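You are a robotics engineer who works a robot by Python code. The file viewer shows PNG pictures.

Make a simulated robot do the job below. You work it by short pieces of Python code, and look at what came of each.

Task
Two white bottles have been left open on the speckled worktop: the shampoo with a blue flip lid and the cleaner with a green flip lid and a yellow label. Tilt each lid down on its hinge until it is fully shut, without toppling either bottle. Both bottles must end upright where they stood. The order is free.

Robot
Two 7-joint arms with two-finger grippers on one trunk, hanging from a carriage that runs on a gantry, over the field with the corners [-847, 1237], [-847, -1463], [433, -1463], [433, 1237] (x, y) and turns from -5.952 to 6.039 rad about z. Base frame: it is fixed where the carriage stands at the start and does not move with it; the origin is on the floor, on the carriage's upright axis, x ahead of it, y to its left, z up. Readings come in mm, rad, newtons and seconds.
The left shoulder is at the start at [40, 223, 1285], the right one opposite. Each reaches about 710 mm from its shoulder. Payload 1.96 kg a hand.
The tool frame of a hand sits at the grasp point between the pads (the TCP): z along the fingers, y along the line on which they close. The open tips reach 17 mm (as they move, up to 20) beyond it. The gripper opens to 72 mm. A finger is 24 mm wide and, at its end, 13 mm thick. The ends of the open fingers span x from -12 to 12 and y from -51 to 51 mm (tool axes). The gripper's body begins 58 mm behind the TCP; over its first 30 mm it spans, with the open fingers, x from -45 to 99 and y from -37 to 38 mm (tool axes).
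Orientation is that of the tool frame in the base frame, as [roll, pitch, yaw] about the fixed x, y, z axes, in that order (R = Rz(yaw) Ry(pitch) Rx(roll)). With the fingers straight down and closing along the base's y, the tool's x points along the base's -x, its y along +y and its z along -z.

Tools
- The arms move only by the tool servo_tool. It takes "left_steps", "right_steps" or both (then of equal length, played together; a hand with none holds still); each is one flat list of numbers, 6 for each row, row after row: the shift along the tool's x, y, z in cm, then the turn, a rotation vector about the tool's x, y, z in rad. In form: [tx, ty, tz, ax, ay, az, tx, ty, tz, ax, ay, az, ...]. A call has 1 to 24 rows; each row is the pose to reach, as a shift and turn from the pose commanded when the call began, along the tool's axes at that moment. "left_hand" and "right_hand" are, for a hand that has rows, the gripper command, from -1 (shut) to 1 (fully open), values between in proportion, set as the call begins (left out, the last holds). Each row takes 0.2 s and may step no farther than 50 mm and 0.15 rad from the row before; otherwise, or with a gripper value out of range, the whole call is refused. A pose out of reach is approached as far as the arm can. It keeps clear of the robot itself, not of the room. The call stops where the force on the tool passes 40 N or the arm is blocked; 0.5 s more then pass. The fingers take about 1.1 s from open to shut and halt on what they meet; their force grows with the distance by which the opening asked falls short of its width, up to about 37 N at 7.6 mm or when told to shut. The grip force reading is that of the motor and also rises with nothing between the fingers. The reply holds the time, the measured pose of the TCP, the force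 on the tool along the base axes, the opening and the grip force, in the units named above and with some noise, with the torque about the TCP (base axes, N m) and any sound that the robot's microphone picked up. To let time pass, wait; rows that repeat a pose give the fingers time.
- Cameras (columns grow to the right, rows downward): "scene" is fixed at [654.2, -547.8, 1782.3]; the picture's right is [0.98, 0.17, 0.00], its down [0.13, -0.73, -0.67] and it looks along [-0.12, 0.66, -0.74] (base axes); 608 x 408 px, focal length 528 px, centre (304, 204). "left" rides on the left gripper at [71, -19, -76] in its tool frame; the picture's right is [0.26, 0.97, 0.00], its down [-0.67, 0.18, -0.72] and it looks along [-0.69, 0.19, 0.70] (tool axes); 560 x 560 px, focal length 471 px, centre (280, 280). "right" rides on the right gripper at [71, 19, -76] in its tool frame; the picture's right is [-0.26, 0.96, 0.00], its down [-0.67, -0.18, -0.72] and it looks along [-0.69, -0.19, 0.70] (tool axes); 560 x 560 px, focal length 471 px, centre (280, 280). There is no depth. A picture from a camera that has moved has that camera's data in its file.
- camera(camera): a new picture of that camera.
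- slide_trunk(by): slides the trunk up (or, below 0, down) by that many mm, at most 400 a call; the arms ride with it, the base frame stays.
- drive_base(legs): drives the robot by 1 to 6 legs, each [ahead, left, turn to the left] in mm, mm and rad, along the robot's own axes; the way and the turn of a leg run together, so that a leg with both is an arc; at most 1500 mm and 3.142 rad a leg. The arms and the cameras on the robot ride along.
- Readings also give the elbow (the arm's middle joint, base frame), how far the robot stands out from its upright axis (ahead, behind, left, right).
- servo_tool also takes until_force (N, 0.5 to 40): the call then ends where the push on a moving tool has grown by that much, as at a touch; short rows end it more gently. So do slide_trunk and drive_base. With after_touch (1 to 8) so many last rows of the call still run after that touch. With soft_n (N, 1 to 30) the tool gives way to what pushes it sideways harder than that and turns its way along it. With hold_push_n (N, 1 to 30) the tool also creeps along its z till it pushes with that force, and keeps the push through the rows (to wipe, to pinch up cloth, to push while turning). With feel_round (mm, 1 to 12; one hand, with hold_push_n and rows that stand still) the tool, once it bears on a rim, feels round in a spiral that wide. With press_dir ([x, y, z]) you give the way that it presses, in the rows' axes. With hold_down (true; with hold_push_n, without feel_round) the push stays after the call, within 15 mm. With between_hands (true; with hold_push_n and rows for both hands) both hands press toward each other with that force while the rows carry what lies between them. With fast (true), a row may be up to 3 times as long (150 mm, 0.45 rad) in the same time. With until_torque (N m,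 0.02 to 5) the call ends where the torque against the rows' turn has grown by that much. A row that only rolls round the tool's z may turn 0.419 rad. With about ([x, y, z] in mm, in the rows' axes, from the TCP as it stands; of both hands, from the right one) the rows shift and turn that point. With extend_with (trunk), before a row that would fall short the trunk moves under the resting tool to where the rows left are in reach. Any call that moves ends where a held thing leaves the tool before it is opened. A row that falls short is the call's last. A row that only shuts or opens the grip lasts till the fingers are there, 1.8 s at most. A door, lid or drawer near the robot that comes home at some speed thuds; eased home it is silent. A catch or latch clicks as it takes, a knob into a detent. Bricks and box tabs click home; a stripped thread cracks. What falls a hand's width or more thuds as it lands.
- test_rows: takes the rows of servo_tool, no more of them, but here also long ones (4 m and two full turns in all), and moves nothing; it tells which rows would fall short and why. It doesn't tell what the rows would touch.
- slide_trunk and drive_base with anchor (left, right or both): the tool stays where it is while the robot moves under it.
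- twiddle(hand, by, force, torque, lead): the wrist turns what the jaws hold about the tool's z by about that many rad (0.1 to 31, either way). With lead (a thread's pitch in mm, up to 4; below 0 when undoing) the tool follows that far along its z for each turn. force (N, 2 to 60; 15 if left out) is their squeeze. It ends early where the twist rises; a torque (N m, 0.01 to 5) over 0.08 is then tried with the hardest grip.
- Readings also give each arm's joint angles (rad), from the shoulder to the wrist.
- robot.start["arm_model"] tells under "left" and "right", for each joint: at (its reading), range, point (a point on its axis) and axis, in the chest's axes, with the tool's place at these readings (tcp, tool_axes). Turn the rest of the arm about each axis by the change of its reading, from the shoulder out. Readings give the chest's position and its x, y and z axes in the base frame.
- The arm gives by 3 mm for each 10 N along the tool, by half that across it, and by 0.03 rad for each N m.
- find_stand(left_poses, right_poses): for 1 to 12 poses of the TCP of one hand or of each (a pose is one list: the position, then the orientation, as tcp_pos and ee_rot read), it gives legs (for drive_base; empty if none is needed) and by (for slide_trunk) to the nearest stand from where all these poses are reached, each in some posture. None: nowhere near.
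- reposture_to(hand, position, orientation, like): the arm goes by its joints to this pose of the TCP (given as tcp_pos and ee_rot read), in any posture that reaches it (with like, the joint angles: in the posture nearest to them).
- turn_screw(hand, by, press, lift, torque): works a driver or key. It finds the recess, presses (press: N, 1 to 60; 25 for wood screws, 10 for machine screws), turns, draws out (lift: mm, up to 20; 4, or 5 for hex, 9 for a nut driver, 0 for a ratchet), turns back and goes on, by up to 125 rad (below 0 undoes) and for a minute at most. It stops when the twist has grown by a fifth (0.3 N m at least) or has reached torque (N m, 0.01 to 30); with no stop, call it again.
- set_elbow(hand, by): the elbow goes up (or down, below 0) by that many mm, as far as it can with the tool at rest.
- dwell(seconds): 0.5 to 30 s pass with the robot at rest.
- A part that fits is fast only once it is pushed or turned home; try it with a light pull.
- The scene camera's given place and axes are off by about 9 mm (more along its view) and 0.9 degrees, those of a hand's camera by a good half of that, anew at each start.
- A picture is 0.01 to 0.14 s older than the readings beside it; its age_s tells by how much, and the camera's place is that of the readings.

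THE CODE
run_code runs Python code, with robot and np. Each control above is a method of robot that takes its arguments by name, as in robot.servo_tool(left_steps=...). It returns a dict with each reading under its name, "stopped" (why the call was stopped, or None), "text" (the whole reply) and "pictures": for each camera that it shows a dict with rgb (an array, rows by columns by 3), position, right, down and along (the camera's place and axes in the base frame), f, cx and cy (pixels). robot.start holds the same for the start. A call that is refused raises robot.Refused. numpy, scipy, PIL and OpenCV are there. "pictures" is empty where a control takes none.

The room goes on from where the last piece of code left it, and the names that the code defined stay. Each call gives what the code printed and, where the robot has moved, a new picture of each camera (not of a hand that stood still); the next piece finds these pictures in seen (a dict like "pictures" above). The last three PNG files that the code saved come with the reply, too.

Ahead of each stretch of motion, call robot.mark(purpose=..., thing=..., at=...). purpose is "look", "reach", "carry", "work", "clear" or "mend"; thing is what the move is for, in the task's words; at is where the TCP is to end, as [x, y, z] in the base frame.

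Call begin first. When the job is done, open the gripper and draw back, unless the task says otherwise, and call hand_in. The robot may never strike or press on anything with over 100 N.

Request:
begin()

```text
The code runs in /workdir/runs/start0.
time: 0.0
left_tcp_pos: [377.7, 138.2, 1299.9]
left_ee_rot: [-3.141, 0.001, -3.141]
left_force: [0.1, -0.3, 0.4]
left_wrist_torque: [0.0, 0.01, -0.02]
left_grip_width: 72.0
left_grasp_force: 0.1
left_joint angles: [2.857, 0.082, 0.513, 1.648, 0.635, -1.216, -0.126]
left_elbow: [136.3, 229.3, 1528.5]
right_tcp_pos: [279.9, -136.2, 1352.0]
right_ee_rot: [3.14, -0.001, -3.142]
right_force: [-0.2, 1.6, 0.1]
right_wrist_torque: [0.0, 0.03, 0.0]
right_grip_width: 71.7
right_grasp_force: 0.1
right_joint angles: [2.96, 0.311, 0.986, 1.794, 1.381, -1.243, -0.386]
right_elbow: [101.5, -279.9, 1532.3]
trunk travel left (down, up): [-608.0, 232.0]
robot x, y, heading: [2.5, -1.4, 0.001]
stands out: [423.0, 94.0, 290.0, 345.0]
chest position: [0.8, -0.2, 1284.7]
chest axes: [[1.0, 0.0, 0.0], [0.0, 1.0, 0.0], [0.0, 0.0, 1.0]]
at 0 s; pictures: scene, right, left
```

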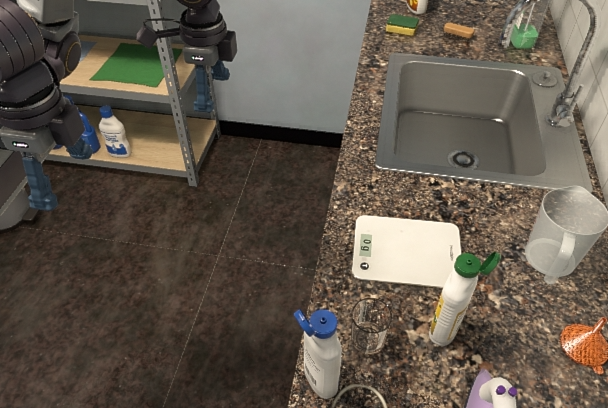

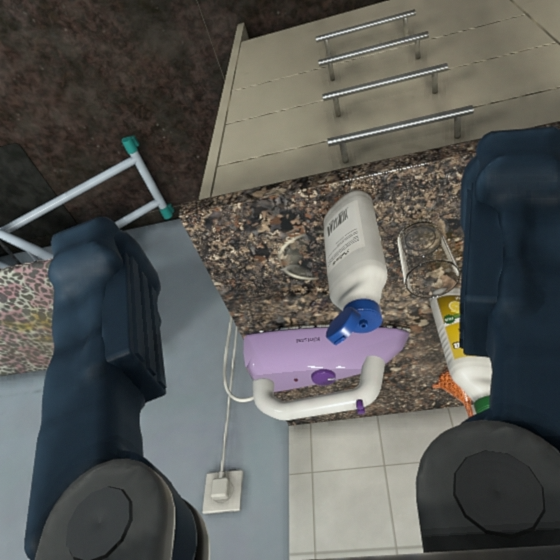

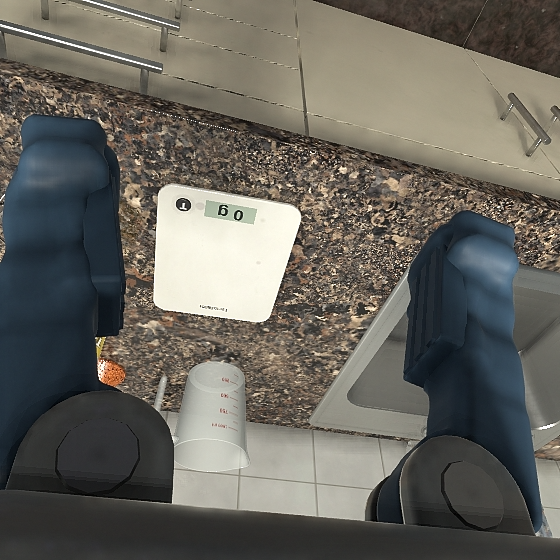

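```python
from PIL import Image
import cv2, pprint
P=robot.start['pictures']
for k,v in P.items():
    print(k,{a:(np.round(b,4) if a!='rgb' else b.shape) for a,b in v.items()})
pprint.pprint(robot.start['arm_model'])
print([k for k in robot.start])
def crop(p,box,s,name):
    im=Image.fromarray(np.array(p['rgb']).astype(np.uint8)).crop(box)
    im=im.resize((im.width*s,im.height*s),Image.BICUBIC); im.save(name)
crop(P['scene'],(270,230,530,408),4,'a.png')
crop(P['right'],(270,170,520,430),4,'b.png')
```

```text
scene {'position': array([ 654.2, -547.8, 1782.3]), 'right': array([0.9849, 0.173 , 0.    ]), 'down': array([ 0.1282, -0.7297, -0.6716]), 'along': array([-0.1162,  0.6615, -0.7409]), 'f': np.float64(527.6), 'cx': np.float64(304.0), 'cy': np.float64(204.0), 'age_s': np.float64(0.125), 'rgb': (408, 608, 3)}
right {'position': array([ 208.2, -116.2, 1427.9]), 'right': array([0.2624, 0.965 , 0.0011]), 'down': array([ 0.6758, -0.1846,  0.7136]), 'along': array([ 0.6888, -0.1865, -0.7006]), 'f': np.float64(470.6), 'cx': np.float64(280.0), 'cy': np.float64(280.0), 'age_s': np.float64(0.125), 'rgb': (560, 560, 3)}
left {'position': array([ 309. ,  121. , 1376.7]), 'right': array([-2.612e-01,  9.653e-01, -4.000e-04]), 'down': array([0.6748, 0.1829, 0.715 ]), 'along': array([ 0.6903,  0.1864, -0.6991]), 'f': np.float64(470.6), 'cx': np.float64(280.0), 'cy': np.float64(280.0), 'age_s': np.float64(0.102), 'rgb': (560, 560, 3)}
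{'left': {'at': [2.85763,
                 0.08151,
                 0.51348,
                 1.64811,
                 0.63547,
                 -1.21667,
                 -0.12566],
          'axis': [[0.0, -1.0, 0.0],
                   [-0.9599, 0.0, 0.2802],
                   [-0.2793, -0.0813, -0.9567],
                   [0.4517, 0.8682, -0.2057],
                   [0.3439, 0.0433, 0.938],
                   [0.1251, -0.9921, 0.0],
                   [-0.0003, -0.0001, 1.0]],
          'point': [[40.0, 157.9, 0.0],
                    [40.0, 222.7, 0.0],
                    [61.8, 229.0, 74.8],
                    [136.3, 230.3, 243.6],
                    [313.8, 130.6, 212.8],
                    [378.4, 138.8, 188.7],
                    [378.4, 138.8, 133.7]],
          'range': [[-1.15192, 2.96706],
                    [-0.40143, 2.56563],
                    [-2.56563, 2.56563],
                    [0.03491, 2.51327],
                    [-1.46608, 1.46608],
                    [-2.00713, 2.00713],
                    [-3.00197, 3.00197]],
          'slides': [False, False, False, False, False, False, False],
          'tcp': [378.4, 138.8, 15.7],
          'tool_axes': [[-1.0, 0.0003, -0.0003],
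                        [0.0003, 1.0, 0.0001],
                        [0.0003, 0.0001, -1.0]]},
 'right': {'at': [2.96008,
                  0.31137,
                  0.98541,
                  1.7949,
                  1.38003,
                  -1.24302,
                  -0.38607],
           'axis': [[0.0, -1.0, 0.0],
                    [0.9836, 0.0, -0.1806],
                    [0.1719, -0.3063, 0.9363],
                    [-0.7892, 0.526, 0.317],
                    [-0.2986, 0.1223, -0.9465],
                    [-0.3772, -0.9261, -0.0007],
                    [-0.0004, 0.0009, -1.0]],
           'point': [[40.0, -157.9, 0.0],
                     [40.0, -222.7, 0.0],
                     [53.4, -246.6, 73.2],
                     [101.2, -280.5, 248.2],
                     [218.9, -112.2, 262.1],
                     [279.8, -136.9, 239.7],
                     [279.7, -136.9, 184.7]],
           'range': [[-1.15192, 2.96706],
                     [-0.40143, 2.56563],
                     [-2.56563, 2.56563],
                     [0.03491, 2.51327],
                     [-1.46608, 1.46608],
                     [-2.00713, 2.00713],
                     [-3.00197, 3.00197]],
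           'slides': [False, False, False, False, False, False, False],
           'tcp': [279.7, -136.8, 66.7],
           'tool_axes': [[-1.0, 0.0007, 0.0004],
                         [0.0007, 1.0, 0.0009],
                         [-0.0004, 0.0009, -1.0]]}}
['stopped', 'text', 'time', 'left_tcp_pos', 'left_ee_rot', 'left_force', 'left_wrist_torque', 'left_grip_width', 'left_grasp_force', 'left_joint angles', 'left_elbow', 'right_tcp_pos', 'right_ee_rot', 'right_force', 'right_wrist_torque', 'right_grip_width', 'right_grasp_force', 'right_joint angles', 'right_elbow', 'trunk travel left (down, up)', 'robot x, y, heading', 'stands out', 'chest position', 'chest axes', 'pictures', 'arm_model']
at 0 s; pictures: a.png, b.png
```

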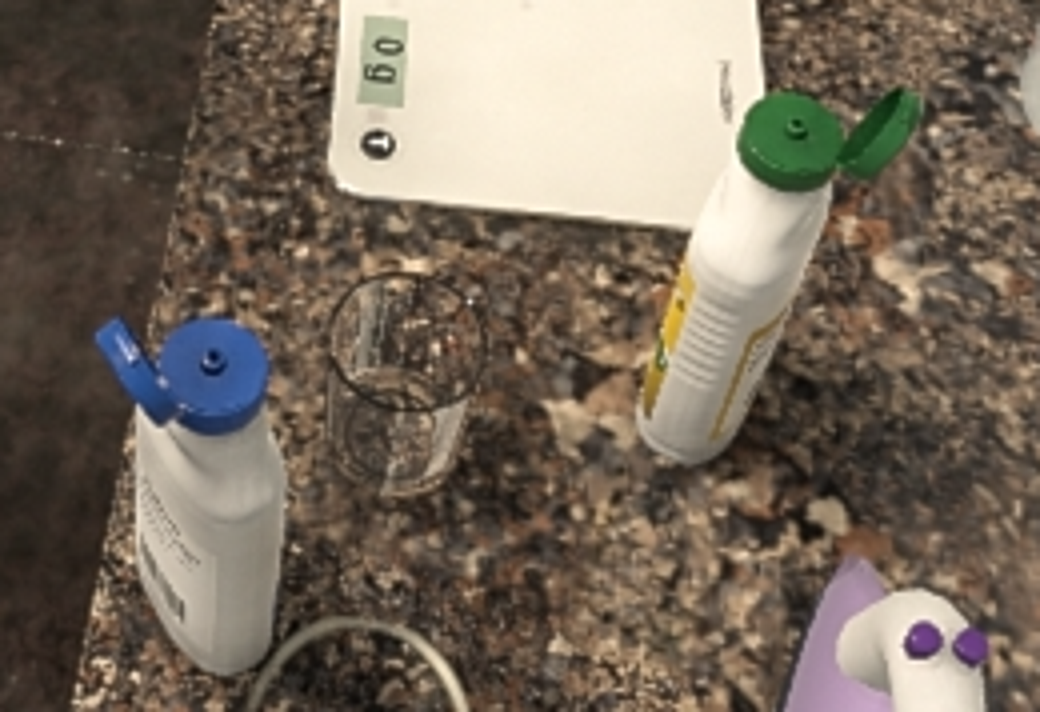

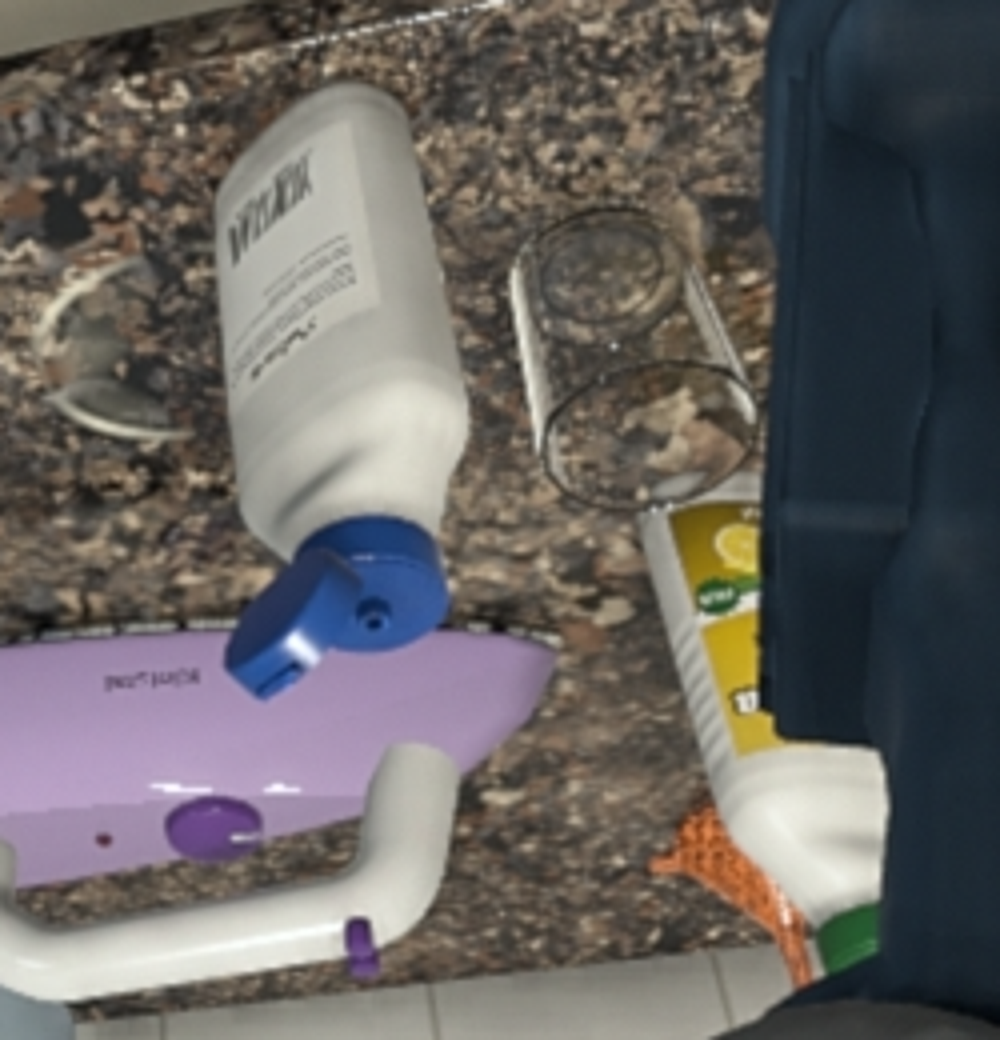

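```python
from scipy.spatial.transform import Rotation as Rot
np.set_printoptions(precision=2,suppress=True,linewidth=160)
def ray(p,u,v):
    d=np.array(p['along'])+np.array(p['right'])*(u-p['cx'])/p['f']+np.array(p['down'])*(v-p['cy'])/p['f']
    return np.array(p['position'],float),d/np.linalg.norm(d)
def tri(*obs):
    A=np.zeros((3,3));b=np.zeros(3);rs=[ray(*o) for o in obs]
    for o,d in rs:
        M=np.eye(3)-np.outer(d,d);A+=M;b+=M@o
    x=np.linalg.solve(A,b)
    return x,[round(float(np.linalg.norm(np.cross(x-o,d))),1) for o,d in rs]
def onz(p,u,v,z):
    o,d=ray(p,u,v);return o+d*(z-o[2])/d[2]
def proj(p,X):
    X=np.atleast_2d(X)-np.array(p['position']);z=X@np.array(p['along'])
    return np.c_[p['cx']+p['f']*(X@np.array(p['right']))/z,p['cy']+p['f']*(X@np.array(p['down']))/z]
S,Rr,L=P['scene'],P['right'],P['left']
s=lambda u,v:(S,270+u/4,230+v/4)
r=lambda u,v:(Rr,270+u/4,170+v/4)
print('nozzle',tri(s(213,357),r(375,622)))
print('lid tip',tri(s(105,326),r(262,690)))
print('hinge',tri(s(170,410),r(335,560)))
print('iron tip',tri(s(856,556),r(556,652)))
print('glass rim c',tri(s(408,342),r(648,436)))
print('glass bottom c',tri(s(392,432),r(603,265)))
print('scale btn',tri(s(378,144),(L,183.5,205)))
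print('scale disp',tri(s(383,62),(L,230,213)))
crop(S,(0,0,608,408),2,'a.png')
crop(L,(0,100,300,500),3,'b.png')
```

```text
nozzle (array([ 617.93, -142.48, 1096.23]), [11.6, 11.6])
lid tip (array([ 580.96, -167.82, 1143.16]), [8.0, 8.0])
hinge (array([ 606.14, -153.46, 1079.18]), [15.5, 15.5])
iron tip (array([900.01, -79.45, 905.43]), [13.5, 13.5])
glass rim c (array([693.66, -48.  , 975.41]), [14.3, 14.3])
glass bottom c (array([694.71, -44.35, 886.56]), [14.0, 14.0])
scale btn (array([670.64,  93.87, 907.01]), [6.0, 6.0])
scale disp (array([668.66, 150.23, 904.42]), [7.3, 7.3])
at 0 s; pictures: a.png, b.png
```

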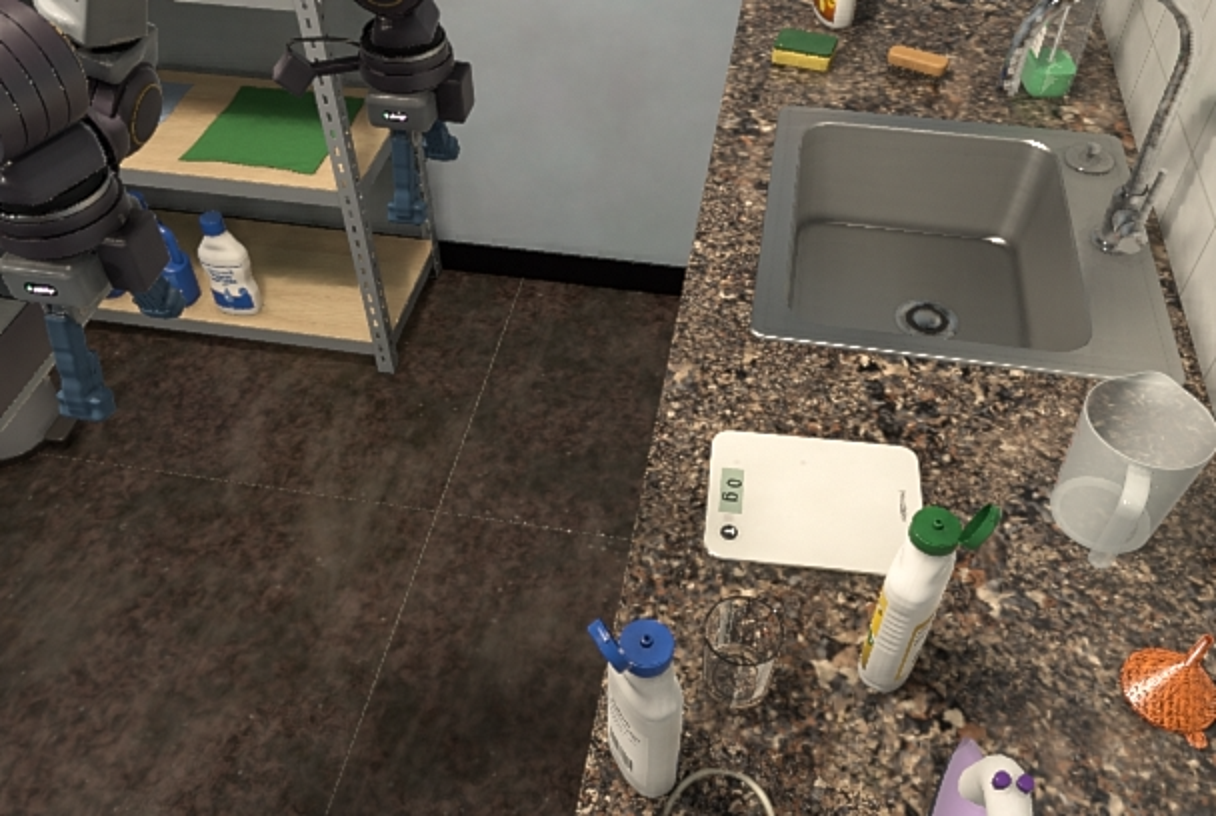

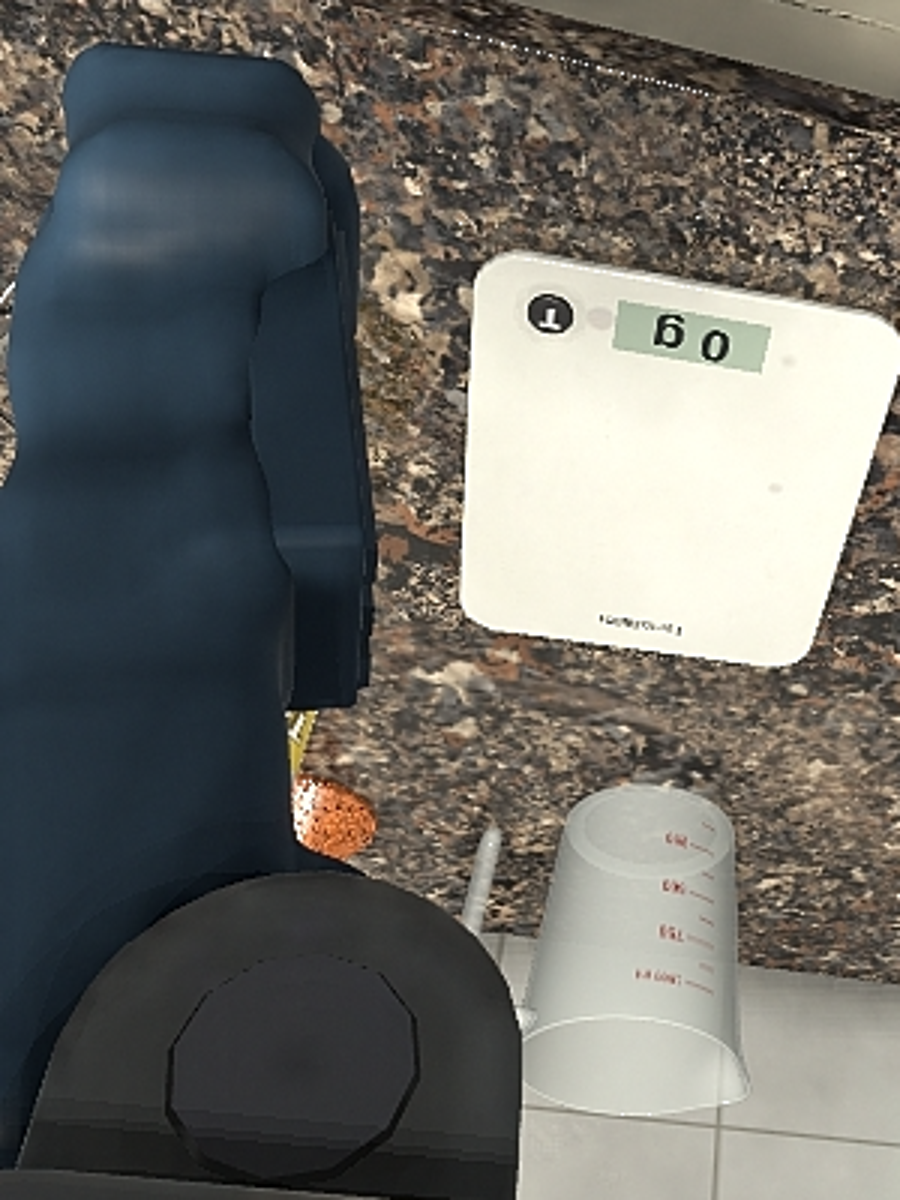

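```python
from PIL import ImageDraw
def Rm(rpy): return Rot.from_euler('xyz',rpy).as_matrix()
def over(p,box,s,name,pts=(),lines=(),gain=1.0):
    a=np.array(p['rgb']).astype(float)
    if gain!=1: a=255*(a/255)**(1/gain)
    im=Image.fromarray(a.clip(0,255).astype(np.uint8)).crop(box)
    im=im.resize((im.width*s,im.height*s),Image.BICUBIC); d=ImageDraw.Draw(im)
    T=lambda X:(proj(p,X)-np.array(box[:2]))*s
    for X in pts:
        for u,v in T(X): d.ellipse([u-2,v-2,u+2,v+2],fill=(255,0,0))
    for X in lines: d.line([tuple(q) for q in T(X)],fill=(255,255,0))
    im.save(name)
st=robot.start
pts=[]
for h in ('left','right'):
    p0=np.array(st[h+'_tcp_pos']);R0=Rm(st[h+'_ee_rot'])
    loc=np.array([[x,y,17] for x in(-12,12) for y in(-51,-36,36,51)]+[[0,0,0],[71,-19 if h=='left' else 19,-76]])
    pts.append(p0+loc@R0.T)
over(S,(120,0,260,130),7,'a.png',pts,gain=1.6)
over(S,(0,0,130,230),5,'b.png',pts,gain=1.6)
print(onz(S,270+795/4,230+125/4,1130),onz(S,270+795/4,230+125/4,1150),onz(S,443,336,890))
```

```text
[ 818.73  -37.73 1130.  ] [ 813.69  -53.37 1150.  ] [826.35 -32.88 890.  ]
at 0 s; pictures: a.png, b.png
```

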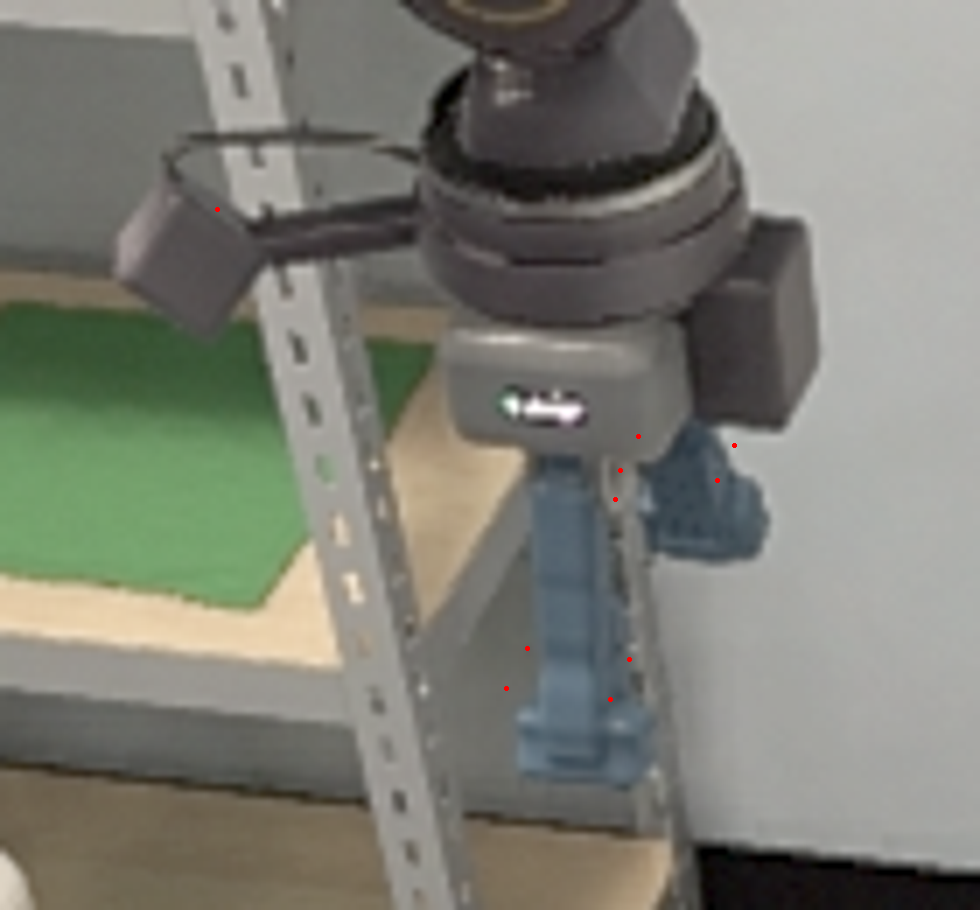

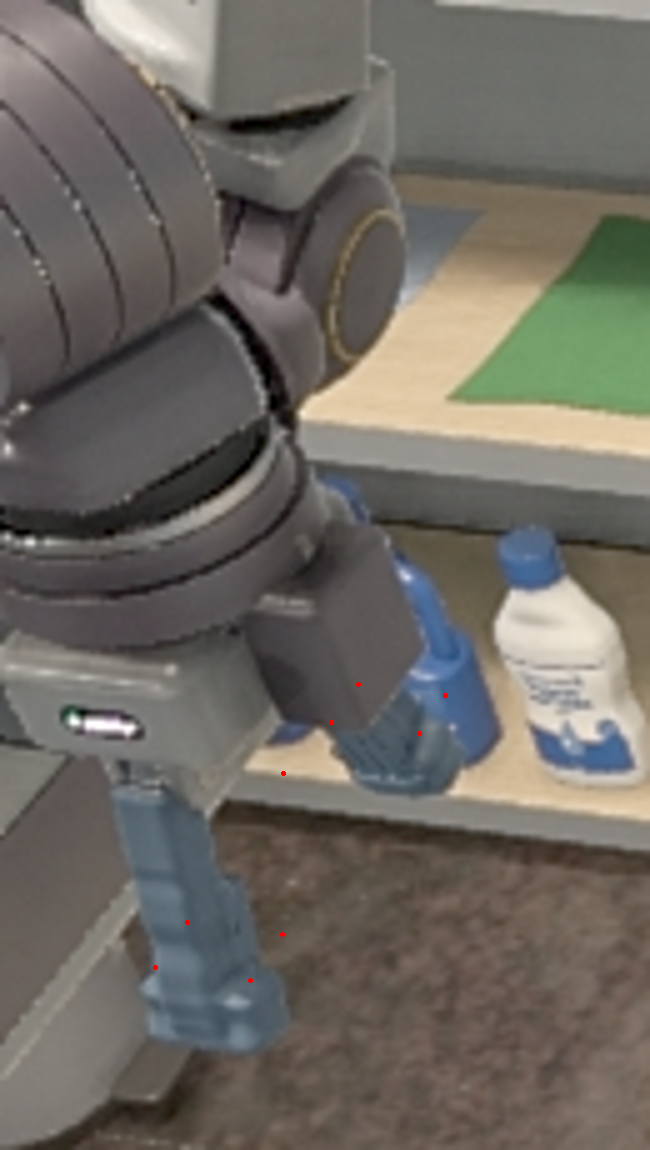

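```python
def rect(p,z,xr=(540,1200),yr=(-400,500),res=1.25):
    xs=np.arange(xr[0],xr[1],res);ys=np.arange(yr[0],yr[1],res)
    X,Y=np.meshgrid(xs,ys)
    Q=np.c_[X.ravel(),Y.ravel(),np.full(X.size,z)]
    uv=proj(p,Q).reshape(X.shape+(2,)).astype(np.float32)-0.5
    dep=((Q-np.array(p['position']))@np.array(p['along'])).reshape(X.shape)
    uv[dep<20]=-10
    im=cv2.remap(np.array(p['rgb']).astype(np.uint8),uv[...,0],uv[...,1],cv2.INTER_CUBIC)
    return im,xs,ys
ims=[rect(p,890)[0] for p in (S,Rr,L)]
Image.fromarray(np.hstack(ims)[::-1]).save('a.png')
```

```text
at 0 s; pictures: a.png
```

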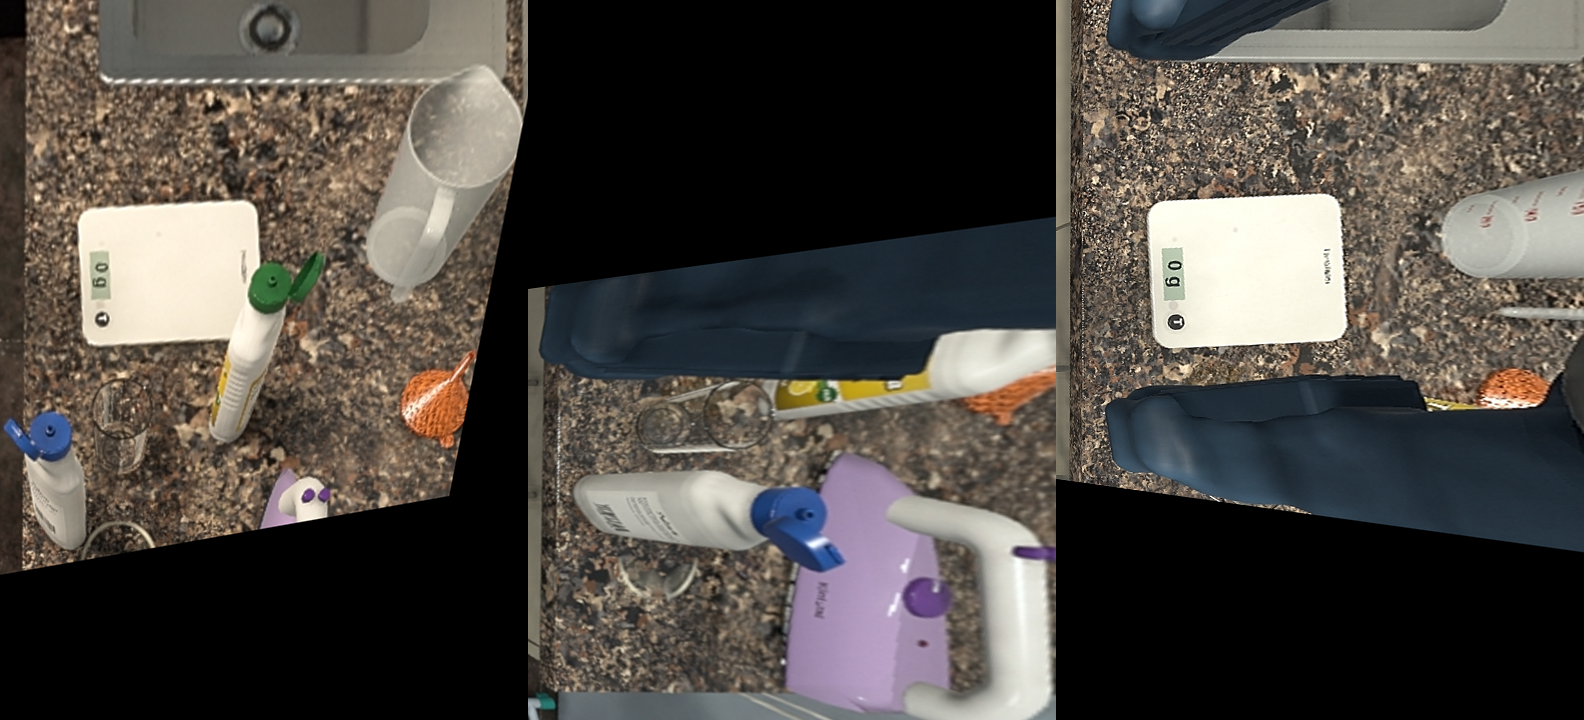

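```python
from scipy.optimize import least_squares
def gray(im,sig=1.0):
    g=cv2.cvtColor(im,cv2.COLOR_RGB2GRAY).astype(np.float32)
    g=cv2.GaussianBlur(g,(0,0),sig)
    return g-cv2.GaussianBlur(g,(0,0),8)
def match(pa,pb,z,search=28,half=14,step=14,thr=0.72,res=1.25,sig=1.0):
    A,xs,ys=rect(pa,z,res=res);B,_,_=rect(pb,z,res=res)
    ga,gb=gray(A,sig),gray(B,sig);va=(A.sum(2)>0);vb=(B.sum(2)>0);out=[]
    for i in range(half,len(ys)-half,step):
        for j in range(half,len(xs)-half,step):
            if xs[j]<585: continue
            if not va[i-half:i+half+1,j-half:j+half+1].all() or not vb[i,j]: continue
            t=ga[i-half:i+half+1,j-half:j+half+1]
            if t.std()<8: continue
            gx=np.gradient(t);M=np.array([[(gx[0]**2).sum(),(gx[0]*gx[1]).sum()],[(gx[0]*gx[1]).sum(),(gx[1]**2).sum()]]);ev=np.linalg.eigvalsh(M)
            if ev[0]<0.3*ev[1]: continue
            i0,j0=max(0,i-half-search),max(0,j-half-search)
            w=gb[i0:i+half+search+1,j0:j+half+search+1]
            c=cv2.matchTemplate(w,t,cv2.TM_CCOEFF_NORMED);k=np.unravel_index(c.argmax(),c.shape)
            if c[k]<thr or min(k)==0 or k[0]==c.shape[0]-1 or k[1]==c.shape[1]-1: continue
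            f=lambda a,b,c_:0.5*(a-c_)/(a-2*b+c_)
            di=f(c[k[0]-1,k[1]],c[k],c[k[0]+1,k[1]]);dj=f(c[k[0],k[1]-1],c[k],c[k[0],k[1]+1])
            Xa=[xs[j],ys[i],z];Xb=[xs[0]+res*(j0+k[1]+half+dj),ys[0]+res*(i0+k[0]+half+di),z]
            out.append(np.r_[proj(pa,Xa)[0],proj(pb,Xb)[0],np.array(Xb[:2])-Xa[:2],c[k],Xa[:2]])
    return np.array(out).reshape(-1,9)
for n,a,b in (('SL',S,L),('SR',S,Rr),('LR',L,Rr)):
    m=match(a,b,890,thr=0.68);print(n,len(m));print(m[::max(1,len(m)//25),4:])
```

```text
SL 383
[[ -13.49   13.35    0.7   890.   -137.5 ]
 [   5.99    8.72    0.91  645.     37.5 ]
 [  24.42    6.12    0.91 1030.     37.5 ]
 [  26.08    7.21    0.89 1065.     55.  ]
 [  26.26    7.96    0.92 1065.     72.5 ]
 [  23.23    9.39    0.92 1012.5    90.  ]
 [  25.48    9.93    0.79 1047.5   107.5 ]
 [   3.4    15.63    0.8   592.5   142.5 ]
 [  20.63   14.07    0.92  960.    160.  ]
 [   2.76   19.01    0.79  592.5   195.  ]
 [  19.92   17.33    0.9   942.5   212.5 ]
 [   2.68   22.2     0.9   592.5   247.5 ]
 [   2.58   22.95    0.93  592.5   265.  ]
 [  17.26   20.99    0.94  890.    265.  ]
 [   8.4    23.36    0.84  715.    282.5 ]
 [  21.46   21.1     0.93  977.5   282.5 ]
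 [  12.93   23.58    0.87  802.5   300.  ]
 [   4.16   25.95    0.9   627.5   317.5 ]
 [  17.33   24.11    0.92  890.    317.5 ]
 [   7.41   26.46    0.73  697.5   335.  ]
 [  20.19   24.15    0.9   960.    335.  ]
 [  10.89   27.27    0.85  767.5   352.5 ]
 [  24.24   25.12    0.85 1030.    352.5 ]
 [  14.66   27.48    0.95  837.5   370.  ]
 [   3.82   30.39    0.79  627.5   387.5 ]
 [  21.17   27.59    0.91  977.5   387.5 ]]
SR 61
[[   9.01   23.4     0.88  592.5  -190.  ]
 [  20.32   26.58    0.72  820.   -120.  ]
 [  21.78   25.74    0.93  855.   -120.  ]
 [  20.38   26.78    0.94  820.   -102.5 ]
 [  22.27   27.15    0.96  855.   -102.5 ]
 [  28.31   26.31    0.94  995.   -102.5 ]
 [  29.45   26.24    0.94 1030.   -102.5 ]
 [  31.25   25.92    0.92 1065.   -102.5 ]
 [  20.28   27.24    0.73  802.5   -85.  ]
 [  21.64   27.88    0.95  837.5   -85.  ]
 [  23.52   28.2     0.92  872.5   -85.  ]
 [  27.02   27.26    0.94  960.    -85.  ]
 [  28.72   27.06    0.95  995.    -85.  ]
 [  30.38   26.77    0.94 1030.    -85.  ]
 [  31.99   26.91    0.92 1065.    -85.  ]
 [  12.78   29.38    0.68  662.5   -67.5 ]
 [  18.74   30.82    0.89  785.    -67.5 ]
 [  22.02   27.98    0.85  837.5   -67.5 ]
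 [  23.29   28.48    0.91  872.5   -67.5 ]
 [  25.07   27.93    0.82  907.5   -67.5 ]
 [  26.54   28.08    0.88  942.5   -67.5 ]
 [  28.49   28.76    0.93  977.5   -67.5 ]
 [  29.73   28.2     0.94 1012.5   -67.5 ]
 [  31.64   28.02    0.89 1047.5   -67.5 ]
 [  33.84   27.97    0.82 1082.5   -67.5 ]
 [  17.9    29.73    0.92  750.    -50.  ]
 [  18.96   29.93    0.94  785.    -50.  ]
 [  31.17   29.12    0.81 1030.    -50.  ]
 [  12.32   32.36    0.77  627.5   -32.5 ]
 [  19.02   28.63    0.91  767.5   -32.5 ]
 [ -10.17    2.04    0.75  855.     55.  ]]
LR 10
[[   5.8    26.89    0.82  592.5   -85.  ]
 [   5.86   26.67    0.93  592.5   -67.5 ]
 [   6.1    26.62    0.93  592.5   -50.  ]
 [   6.45   26.53    0.88  592.5   -32.5 ]
 [   6.42   26.4     0.83  592.5   -15.  ]
 [  30.98   21.24    0.74  820.     72.5 ]
 [ -12.23   19.04    0.72  872.5    72.5 ]
 [ -21.65  -26.65    0.73 1152.5   107.5 ]
 [  -5.54  -27.15    0.74 1117.5   125.  ]
 [ -14.84  -27.16    0.8  1135.    125.  ]]
at 0 s; pictures: none, as the robot has not moved
```

```python
views={}   # name -> (camera, raw picture)
def addview(n,cam,p): views[n]=(cam,{k:(np.array(v) if k in('position','right','down','along','rgb') else v) for k,v in p.items()})
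addview('S0','scene',S);addview('R0','right',Rr);addview('L0','left',L)
CI={'scene':0,'left':6,'right':12}
def corr(cam,p,x,extra=None):
    e=x[CI[cam]:CI[cam]+6].copy()
    if extra is not None: e=e+extra
    B=np.c_[p['right'],p['down'],p['along']]
    B2=B@Rot.from_rotvec(e[3:]*1e-3).as_matrix()
    q=dict(p);q['position']=np.array(p['position'])+B@e[:3];q['right'],q['down'],q['along']=B2.T
    return q
def onzv(p,uv,z):
    d=p['along']+np.outer((uv[:,0]-p['cx'])/p['f'],p['right'])+np.outer((uv[:,1]-p['cy'])/p['f'],p['down'])
    return p['position']+d*((z-p['position'][2])/d[:,2])[:,None]
pairs={}
def ransac(m):
    if len(m)<8: return m[:0]
    H,k=cv2.findHomography(m[:,:2],m[:,2:4],cv2.RANSAC,1.5);return m[k.ravel()>0]
pairs[('S0','L0')]=ransac(match(S,L,890,search=34,thr=0.75))[:,:4]
pairs[('S0','R0')]=ransac(match(S,Rr,890,search=34,thr=0.75))[:,:4]
m=match(L,Rr,890,search=34,thr=0.8);pairs[('L0','R0')]=m[m[:,7]<600][:,:4]
known=[]  # (view, X, uv, sigma px)
for h,uvs in (('left',[(120+583/7,782/7)]),('right',[(215/5,1050/5)])):
    p0=np.array(st[h+'_tcp_pos']);R0=Rm(st[h+'_ee_rot'])
    known.append(('S0',p0+R0@np.array([0,-50,16]),np.array(uvs[0]),1.5))
ties=[[('S0',270+213/4,230+357/4),('R0',270+375/4,170+622/4)],[('S0',270+378/4,230+144/4),('L0',183.3,204.7)]]
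prior=np.r_[[5,5,8,12,12,12],[3,3,4,6,6,6],[3,3,4,6,6,6]]
def solve(x0=None,verbose=True):
    names=[n for n in views if views[n][0]!='scene'];nv=len(names)
    def cams(x):
        return {n:corr(c,p,x,None if c=='scene' else x[19+6*names.index(n):25+6*names.index(n)]) for n,(c,p) in views.items()}
    def res(x):
        C=cams(x);out=[x[:18]/prior,x[19:]/np.tile([.6,.6,.6,1.2,1.2,1.2],nv)]
        for (a,b),m in pairs.items():
            if len(m)==0: continue
            w=min(1,(60/len(m))**.5)/0.4
            out.append(((proj(C[b],onzv(C[a],m[:,:2],x[18]))-m[:,2:4])*w).ravel())
        for n,X,uv,sg in known: out.append((proj(C[n],X)[0]-uv)/sg)
        for t in ties:
            X,_=tri(*[(C[n],u,v) for n,u,v in t])
            for n,u,v in t: out.append((proj(C[n],X)[0]-[u,v])/0.7)
        return np.concatenate(out)
    x=np.zeros(19+6*nv);x[18]=890
    if x0 is not None: x[:len(x0)]=x0
    o=least_squares(res,x,loss='soft_l1',f_scale=2.0)
    cov=np.linalg.inv(o.jac.T@o.jac);C=cams(o.x)
    if verbose:
        for c,i in CI.items(): print(c,o.x[i:i+6],'+-',np.sqrt(np.diag(cov))[i:i+6])
        print('z',o.x[18],np.sqrt(cov[18,18]),'cost',o.cost)
        for (a,b),m in pairs.items():
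            if len(m): print(a,b,len(m),np.round(np.median(np.linalg.norm(proj(C[b],onzv(C[a],m[:,:2],o.x[18]))-m[:,2:4],axis=1)),2),end='; ')
        print()
    return o.x,C
xc,C=solve()
for t in ties: print(tri(*[(C[n],u,v) for n,u,v in t]))
s=lambda u,v:(C['S0'],270+u/4,230+v/4)
r=lambda u,v:(C['R0'],270+u/4,170+v/4)
print('lid tip',tri(s(105,326),r(262,690)))
print('iron tip',tri(s(856,556),r(556,652)))
print('glass rim c',tri(s(408,342),r(648,436)))
print('glass bottom c',tri(s(392,432),r(603,265)))
```

```text
scene [-1.78 -6.53  1.9  18.68 -3.46  3.33] +- [3.08 1.93 4.89 1.6  3.06 3.  ]
left [ 0.46 -0.22  4.32  1.47  5.21  4.6 ] +- [2.44 1.91 1.8  1.71 3.42 2.96]
right [-2.97 -0.45  5.19  2.3  -7.24 -7.28] +- [1.99 2.11 2.03 2.04 3.6  3.58]
z 909.7188157417485 3.7706305582318236 cost 35.01028732681381
S0 L0 335 0.14; S0 R0 53 0.14; L0 R0 5 0.09; 
(array([ 605.73, -139.08, 1109.47]), [0.2, 0.2])
(array([656.98, 103.  , 929.02]), [0.2, 0.2])
lid tip (array([ 569.42, -163.48, 1155.19]), [2.9, 2.9])
iron tip (array([881.65, -77.98, 921.97]), [1.2, 1.2])
glass rim c (array([679.44, -47.66, 992.73]), [0.0, 0.0])
glass bottom c (array([678.95, -44.81, 908.94]), [0.7, 0.7])
at 0 s; pictures: none, as the robot has not moved
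```

```python
ZT=xc[18]
def grid(p,box,s,name,step=10,gain=1.0,pts=(),lines=()):
    over(p,box,s,name,pts=pts,lines=lines,gain=gain)
    im=Image.open(name);d=ImageDraw.Draw(im)
    for u in range(-(-box[0]//step)*step,box[2],step): d.line([((u-box[0])*s,0),((u-box[0])*s,8)],fill=(0,255,255));d.text(((u-box[0])*s+2,8),str(u),fill=(0,255,255))
    for v in range(-(-box[1]//step)*step,box[3],step): d.line([(0,(v-box[1])*s),(8,(v-box[1])*s)],fill=(0,255,255));d.text((10,(v-box[1])*s-5),str(v),fill=(0,255,255))
    im.save(name)
grid(C['S0'],(420,240,515,355),9,'a.png',gain=1.2)
grid(C['S0'],(285,300,360,405),10,'b.png',gain=1.2)
grid(C['R0'],(315,285,395,355),12,'c.png',gain=1.4)
for z in (1120,1130,1140,1150,1160): print(z,onz(C['S0'],468.8,261.3,z))
print(onz(C['S0'],441,345.5,ZT),onz(C['S0'],430,334,ZT),onz(C['S0'],454,337,ZT))
```

```text
1120 [ 816.04   -3.95 1120.  ]
1130 [ 813.56  -12.04 1130.  ]
1140 [ 811.09  -20.12 1140.  ]
1150 [ 808.61  -28.21 1150.  ]
1160 [ 806.14  -36.3  1160.  ]
[811.21 -37.03 909.72] [791.26 -16.84 909.72] [834.77 -15.56 909.72]
at 0 s; pictures: a.png, b.png, c.png
```

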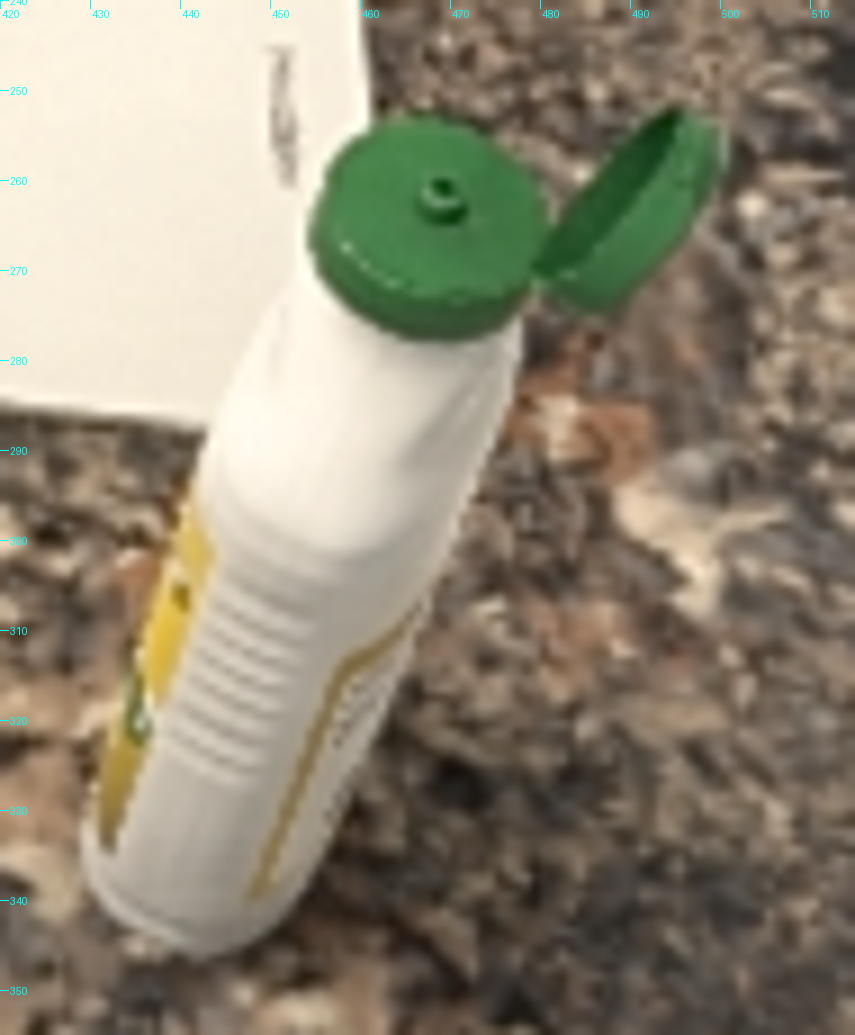

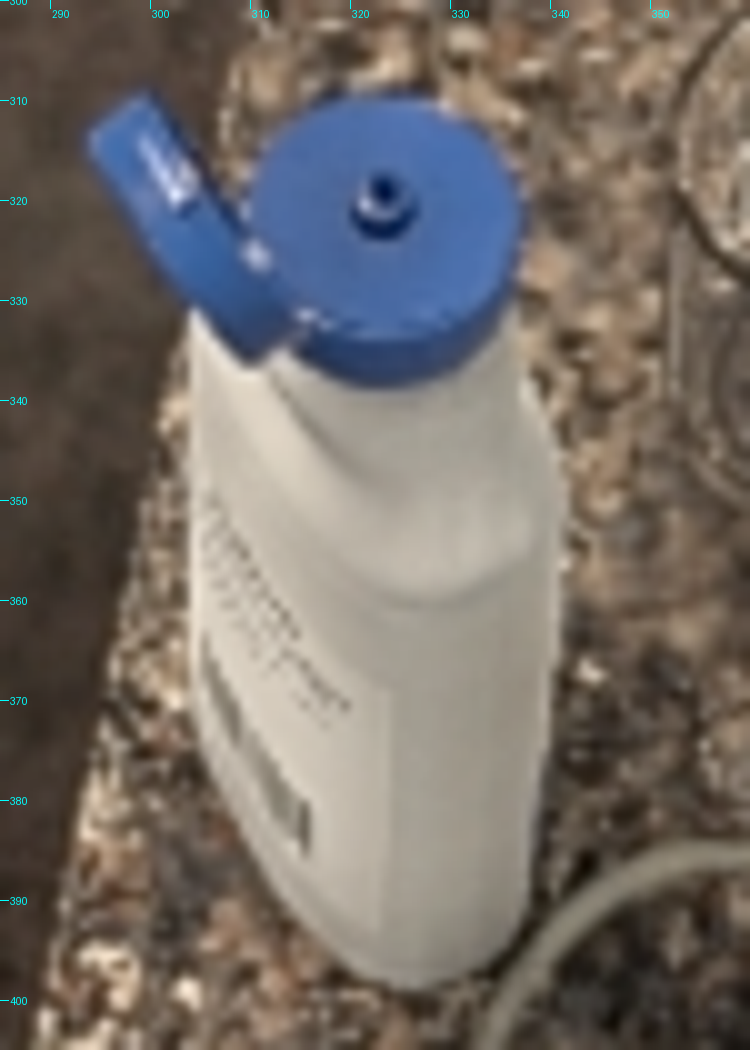

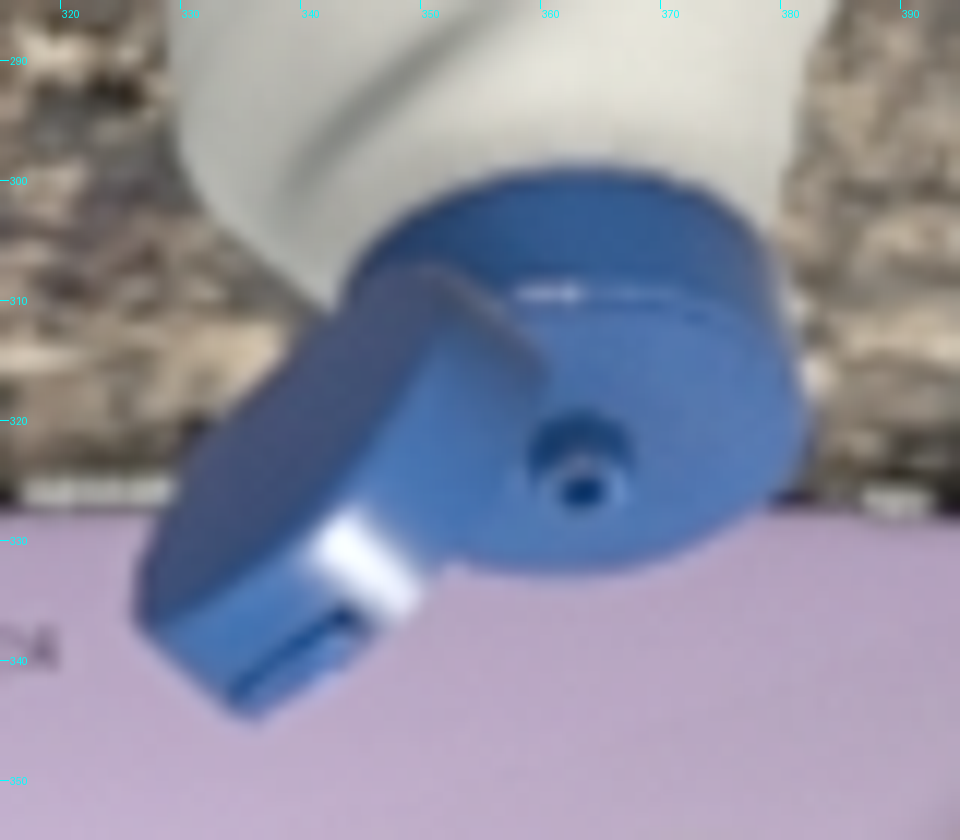

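```python
from scipy.optimize import minimize
from scipy.spatial import ConvexHull
ang=np.linspace(0,2*np.pi,48,endpoint=False)
def capmodel(q):
    cx,cy,zt,R,hc,phi,th,t,g=q   # phi: azimuth of hinge from the cap's axis
    u=-np.array([np.cos(phi),np.sin(phi),0]);w=np.array([0,0,1.]);v=np.cross(w,u);c=np.array([cx,cy,zt])
    circ=np.outer(np.cos(ang),u)+np.outer(np.sin(ang),v)
    cap=np.vstack([c+R*circ,c+R*circ-hc*w])
    H=c-(R+g)*u
    a=np.cos(th)*u+np.sin(th)*w;n=-np.sin(th)*u+np.cos(th)*w
    cl=np.outer(np.cos(ang),a)+np.outer(np.sin(ang),v)
    l0=H+(R+g)*a+R*cl
    lid=np.vstack([l0,l0+t*n,H+(2*R+g+2)*a+np.outer([-4,4],v)+1.0*n])
    return cap,lid,H,u
def contour(p,box,col,up=4,thr=None):
    im=np.array(Image.fromarray(p['rgb'].astype(np.uint8)).crop(box).resize(((box[2]-box[0])*up,(box[3]-box[1])*up),Image.BICUBIC)).astype(float)
    r_,g_,b_=im[...,0],im[...,1],im[...,2]
    sc=(np.minimum(b_-r_,2*(g_-r_)+12))/(b_+r_+20) if col=='b' else (g_-np.maximum(r_,b_))/(g_+r_+20)
    m=(sc>(thr or (0.12 if col=='b' else 0.1))).astype(np.uint8)
    m=cv2.morphologyEx(m,cv2.MORPH_CLOSE,np.ones((5,5),np.uint8))
    cs,_=cv2.findContours(m,cv2.RETR_EXTERNAL,cv2.CHAIN_APPROX_NONE)
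    mx=max(cv2.contourArea(c) for c in cs)
    c=np.vstack([c[:,0] for c in cs if cv2.contourArea(c)>0.15*mx])
    return (c[::3]+0.5)/up+np.array(box[:2])
def sd(poly,pts):
    e=ConvexHull(poly).equations;return (pts@e[:,:2].T+e[:,2]).max(1)
def fitcap(obs,q0,sig,extra=None):
    q0=np.array(q0,float)
    def res(q):
        cap,lid,H,u=capmodel(q);out=[(q-q0)/sig]
        for n,pts in obs:
            d=np.minimum(sd(proj(C[n],cap),pts),sd(proj(C[n],lid),pts));out.append(d/0.5*min(1,(60/len(pts))**.5))
        if extra: out.append(extra(q))
        return np.concatenate(out)
    o=least_squares(res,q0,loss='soft_l1',x_scale=np.array([1,1,1,1,1,.03,.03,1,1]));return o.x,o.cost
def showcap(n,q,box,s,name,pts=None,gain=1.3):
    cap,lid,H,u=capmodel(q);cl=lambda a:np.vstack([a,a[:1]])
    over(C[n],box,s,name,lines=[cl(cap[:48]),cl(cap[48:]),cl(lid[:48]),cl(lid[48:96])],pts=[H],gain=gain)
    if pts is not None:
        im=Image.open(name);d=ImageDraw.Draw(im)
        for a,b in (pts-np.array(box[:2]))*s: d.point((a,b),fill=(255,0,0))
        im.save(name)
obsB=[('S0',contour(C['S0'],(285,300,345,345),'b')),('R0',contour(C['R0'],(315,285,395,355),'b'))]
qB,c=fitcap(obsB,[606,-139,1105,20,14,np.radians(215),np.radians(115),9,1],np.array([10,10,10,5,5,.5,.5,4,1.5]))
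print(qB,np.degrees(qB[5:7]),c)
showcap('S0',qB,(285,300,345,345),12,'a.png',obsB[0][1]);showcap('R0',qB,(315,285,395,355),9,'b.png',obsB[1][1])
obsG=[('S0',contour(C['S0'],(445,245,510,285),'g'))]
qG,c=fitcap(obsG,[815,-2,1114,20,14,np.radians(-5),np.radians(130),9,1],np.array([10,10,3,5,5,.5,.5,4,1.5]))
print(qG,np.degrees(qG[5:7]),c)
showcap('S0',qG,(445,245,510,285),12,'c.png',obsG[0][1])
```

```text
[ 605.84 -138.95 1104.53   19.32   15.53    3.82    1.91    6.8     2.84] [218.85 109.5 ] 181.39052559166137
[ 817.41   -1.52 1114.06   18.44   14.05   -0.35    1.95    6.88    0.95] [-20.05 111.53] 7.158964441645392
at 0 s; pictures: a.png, b.png, c.png
```

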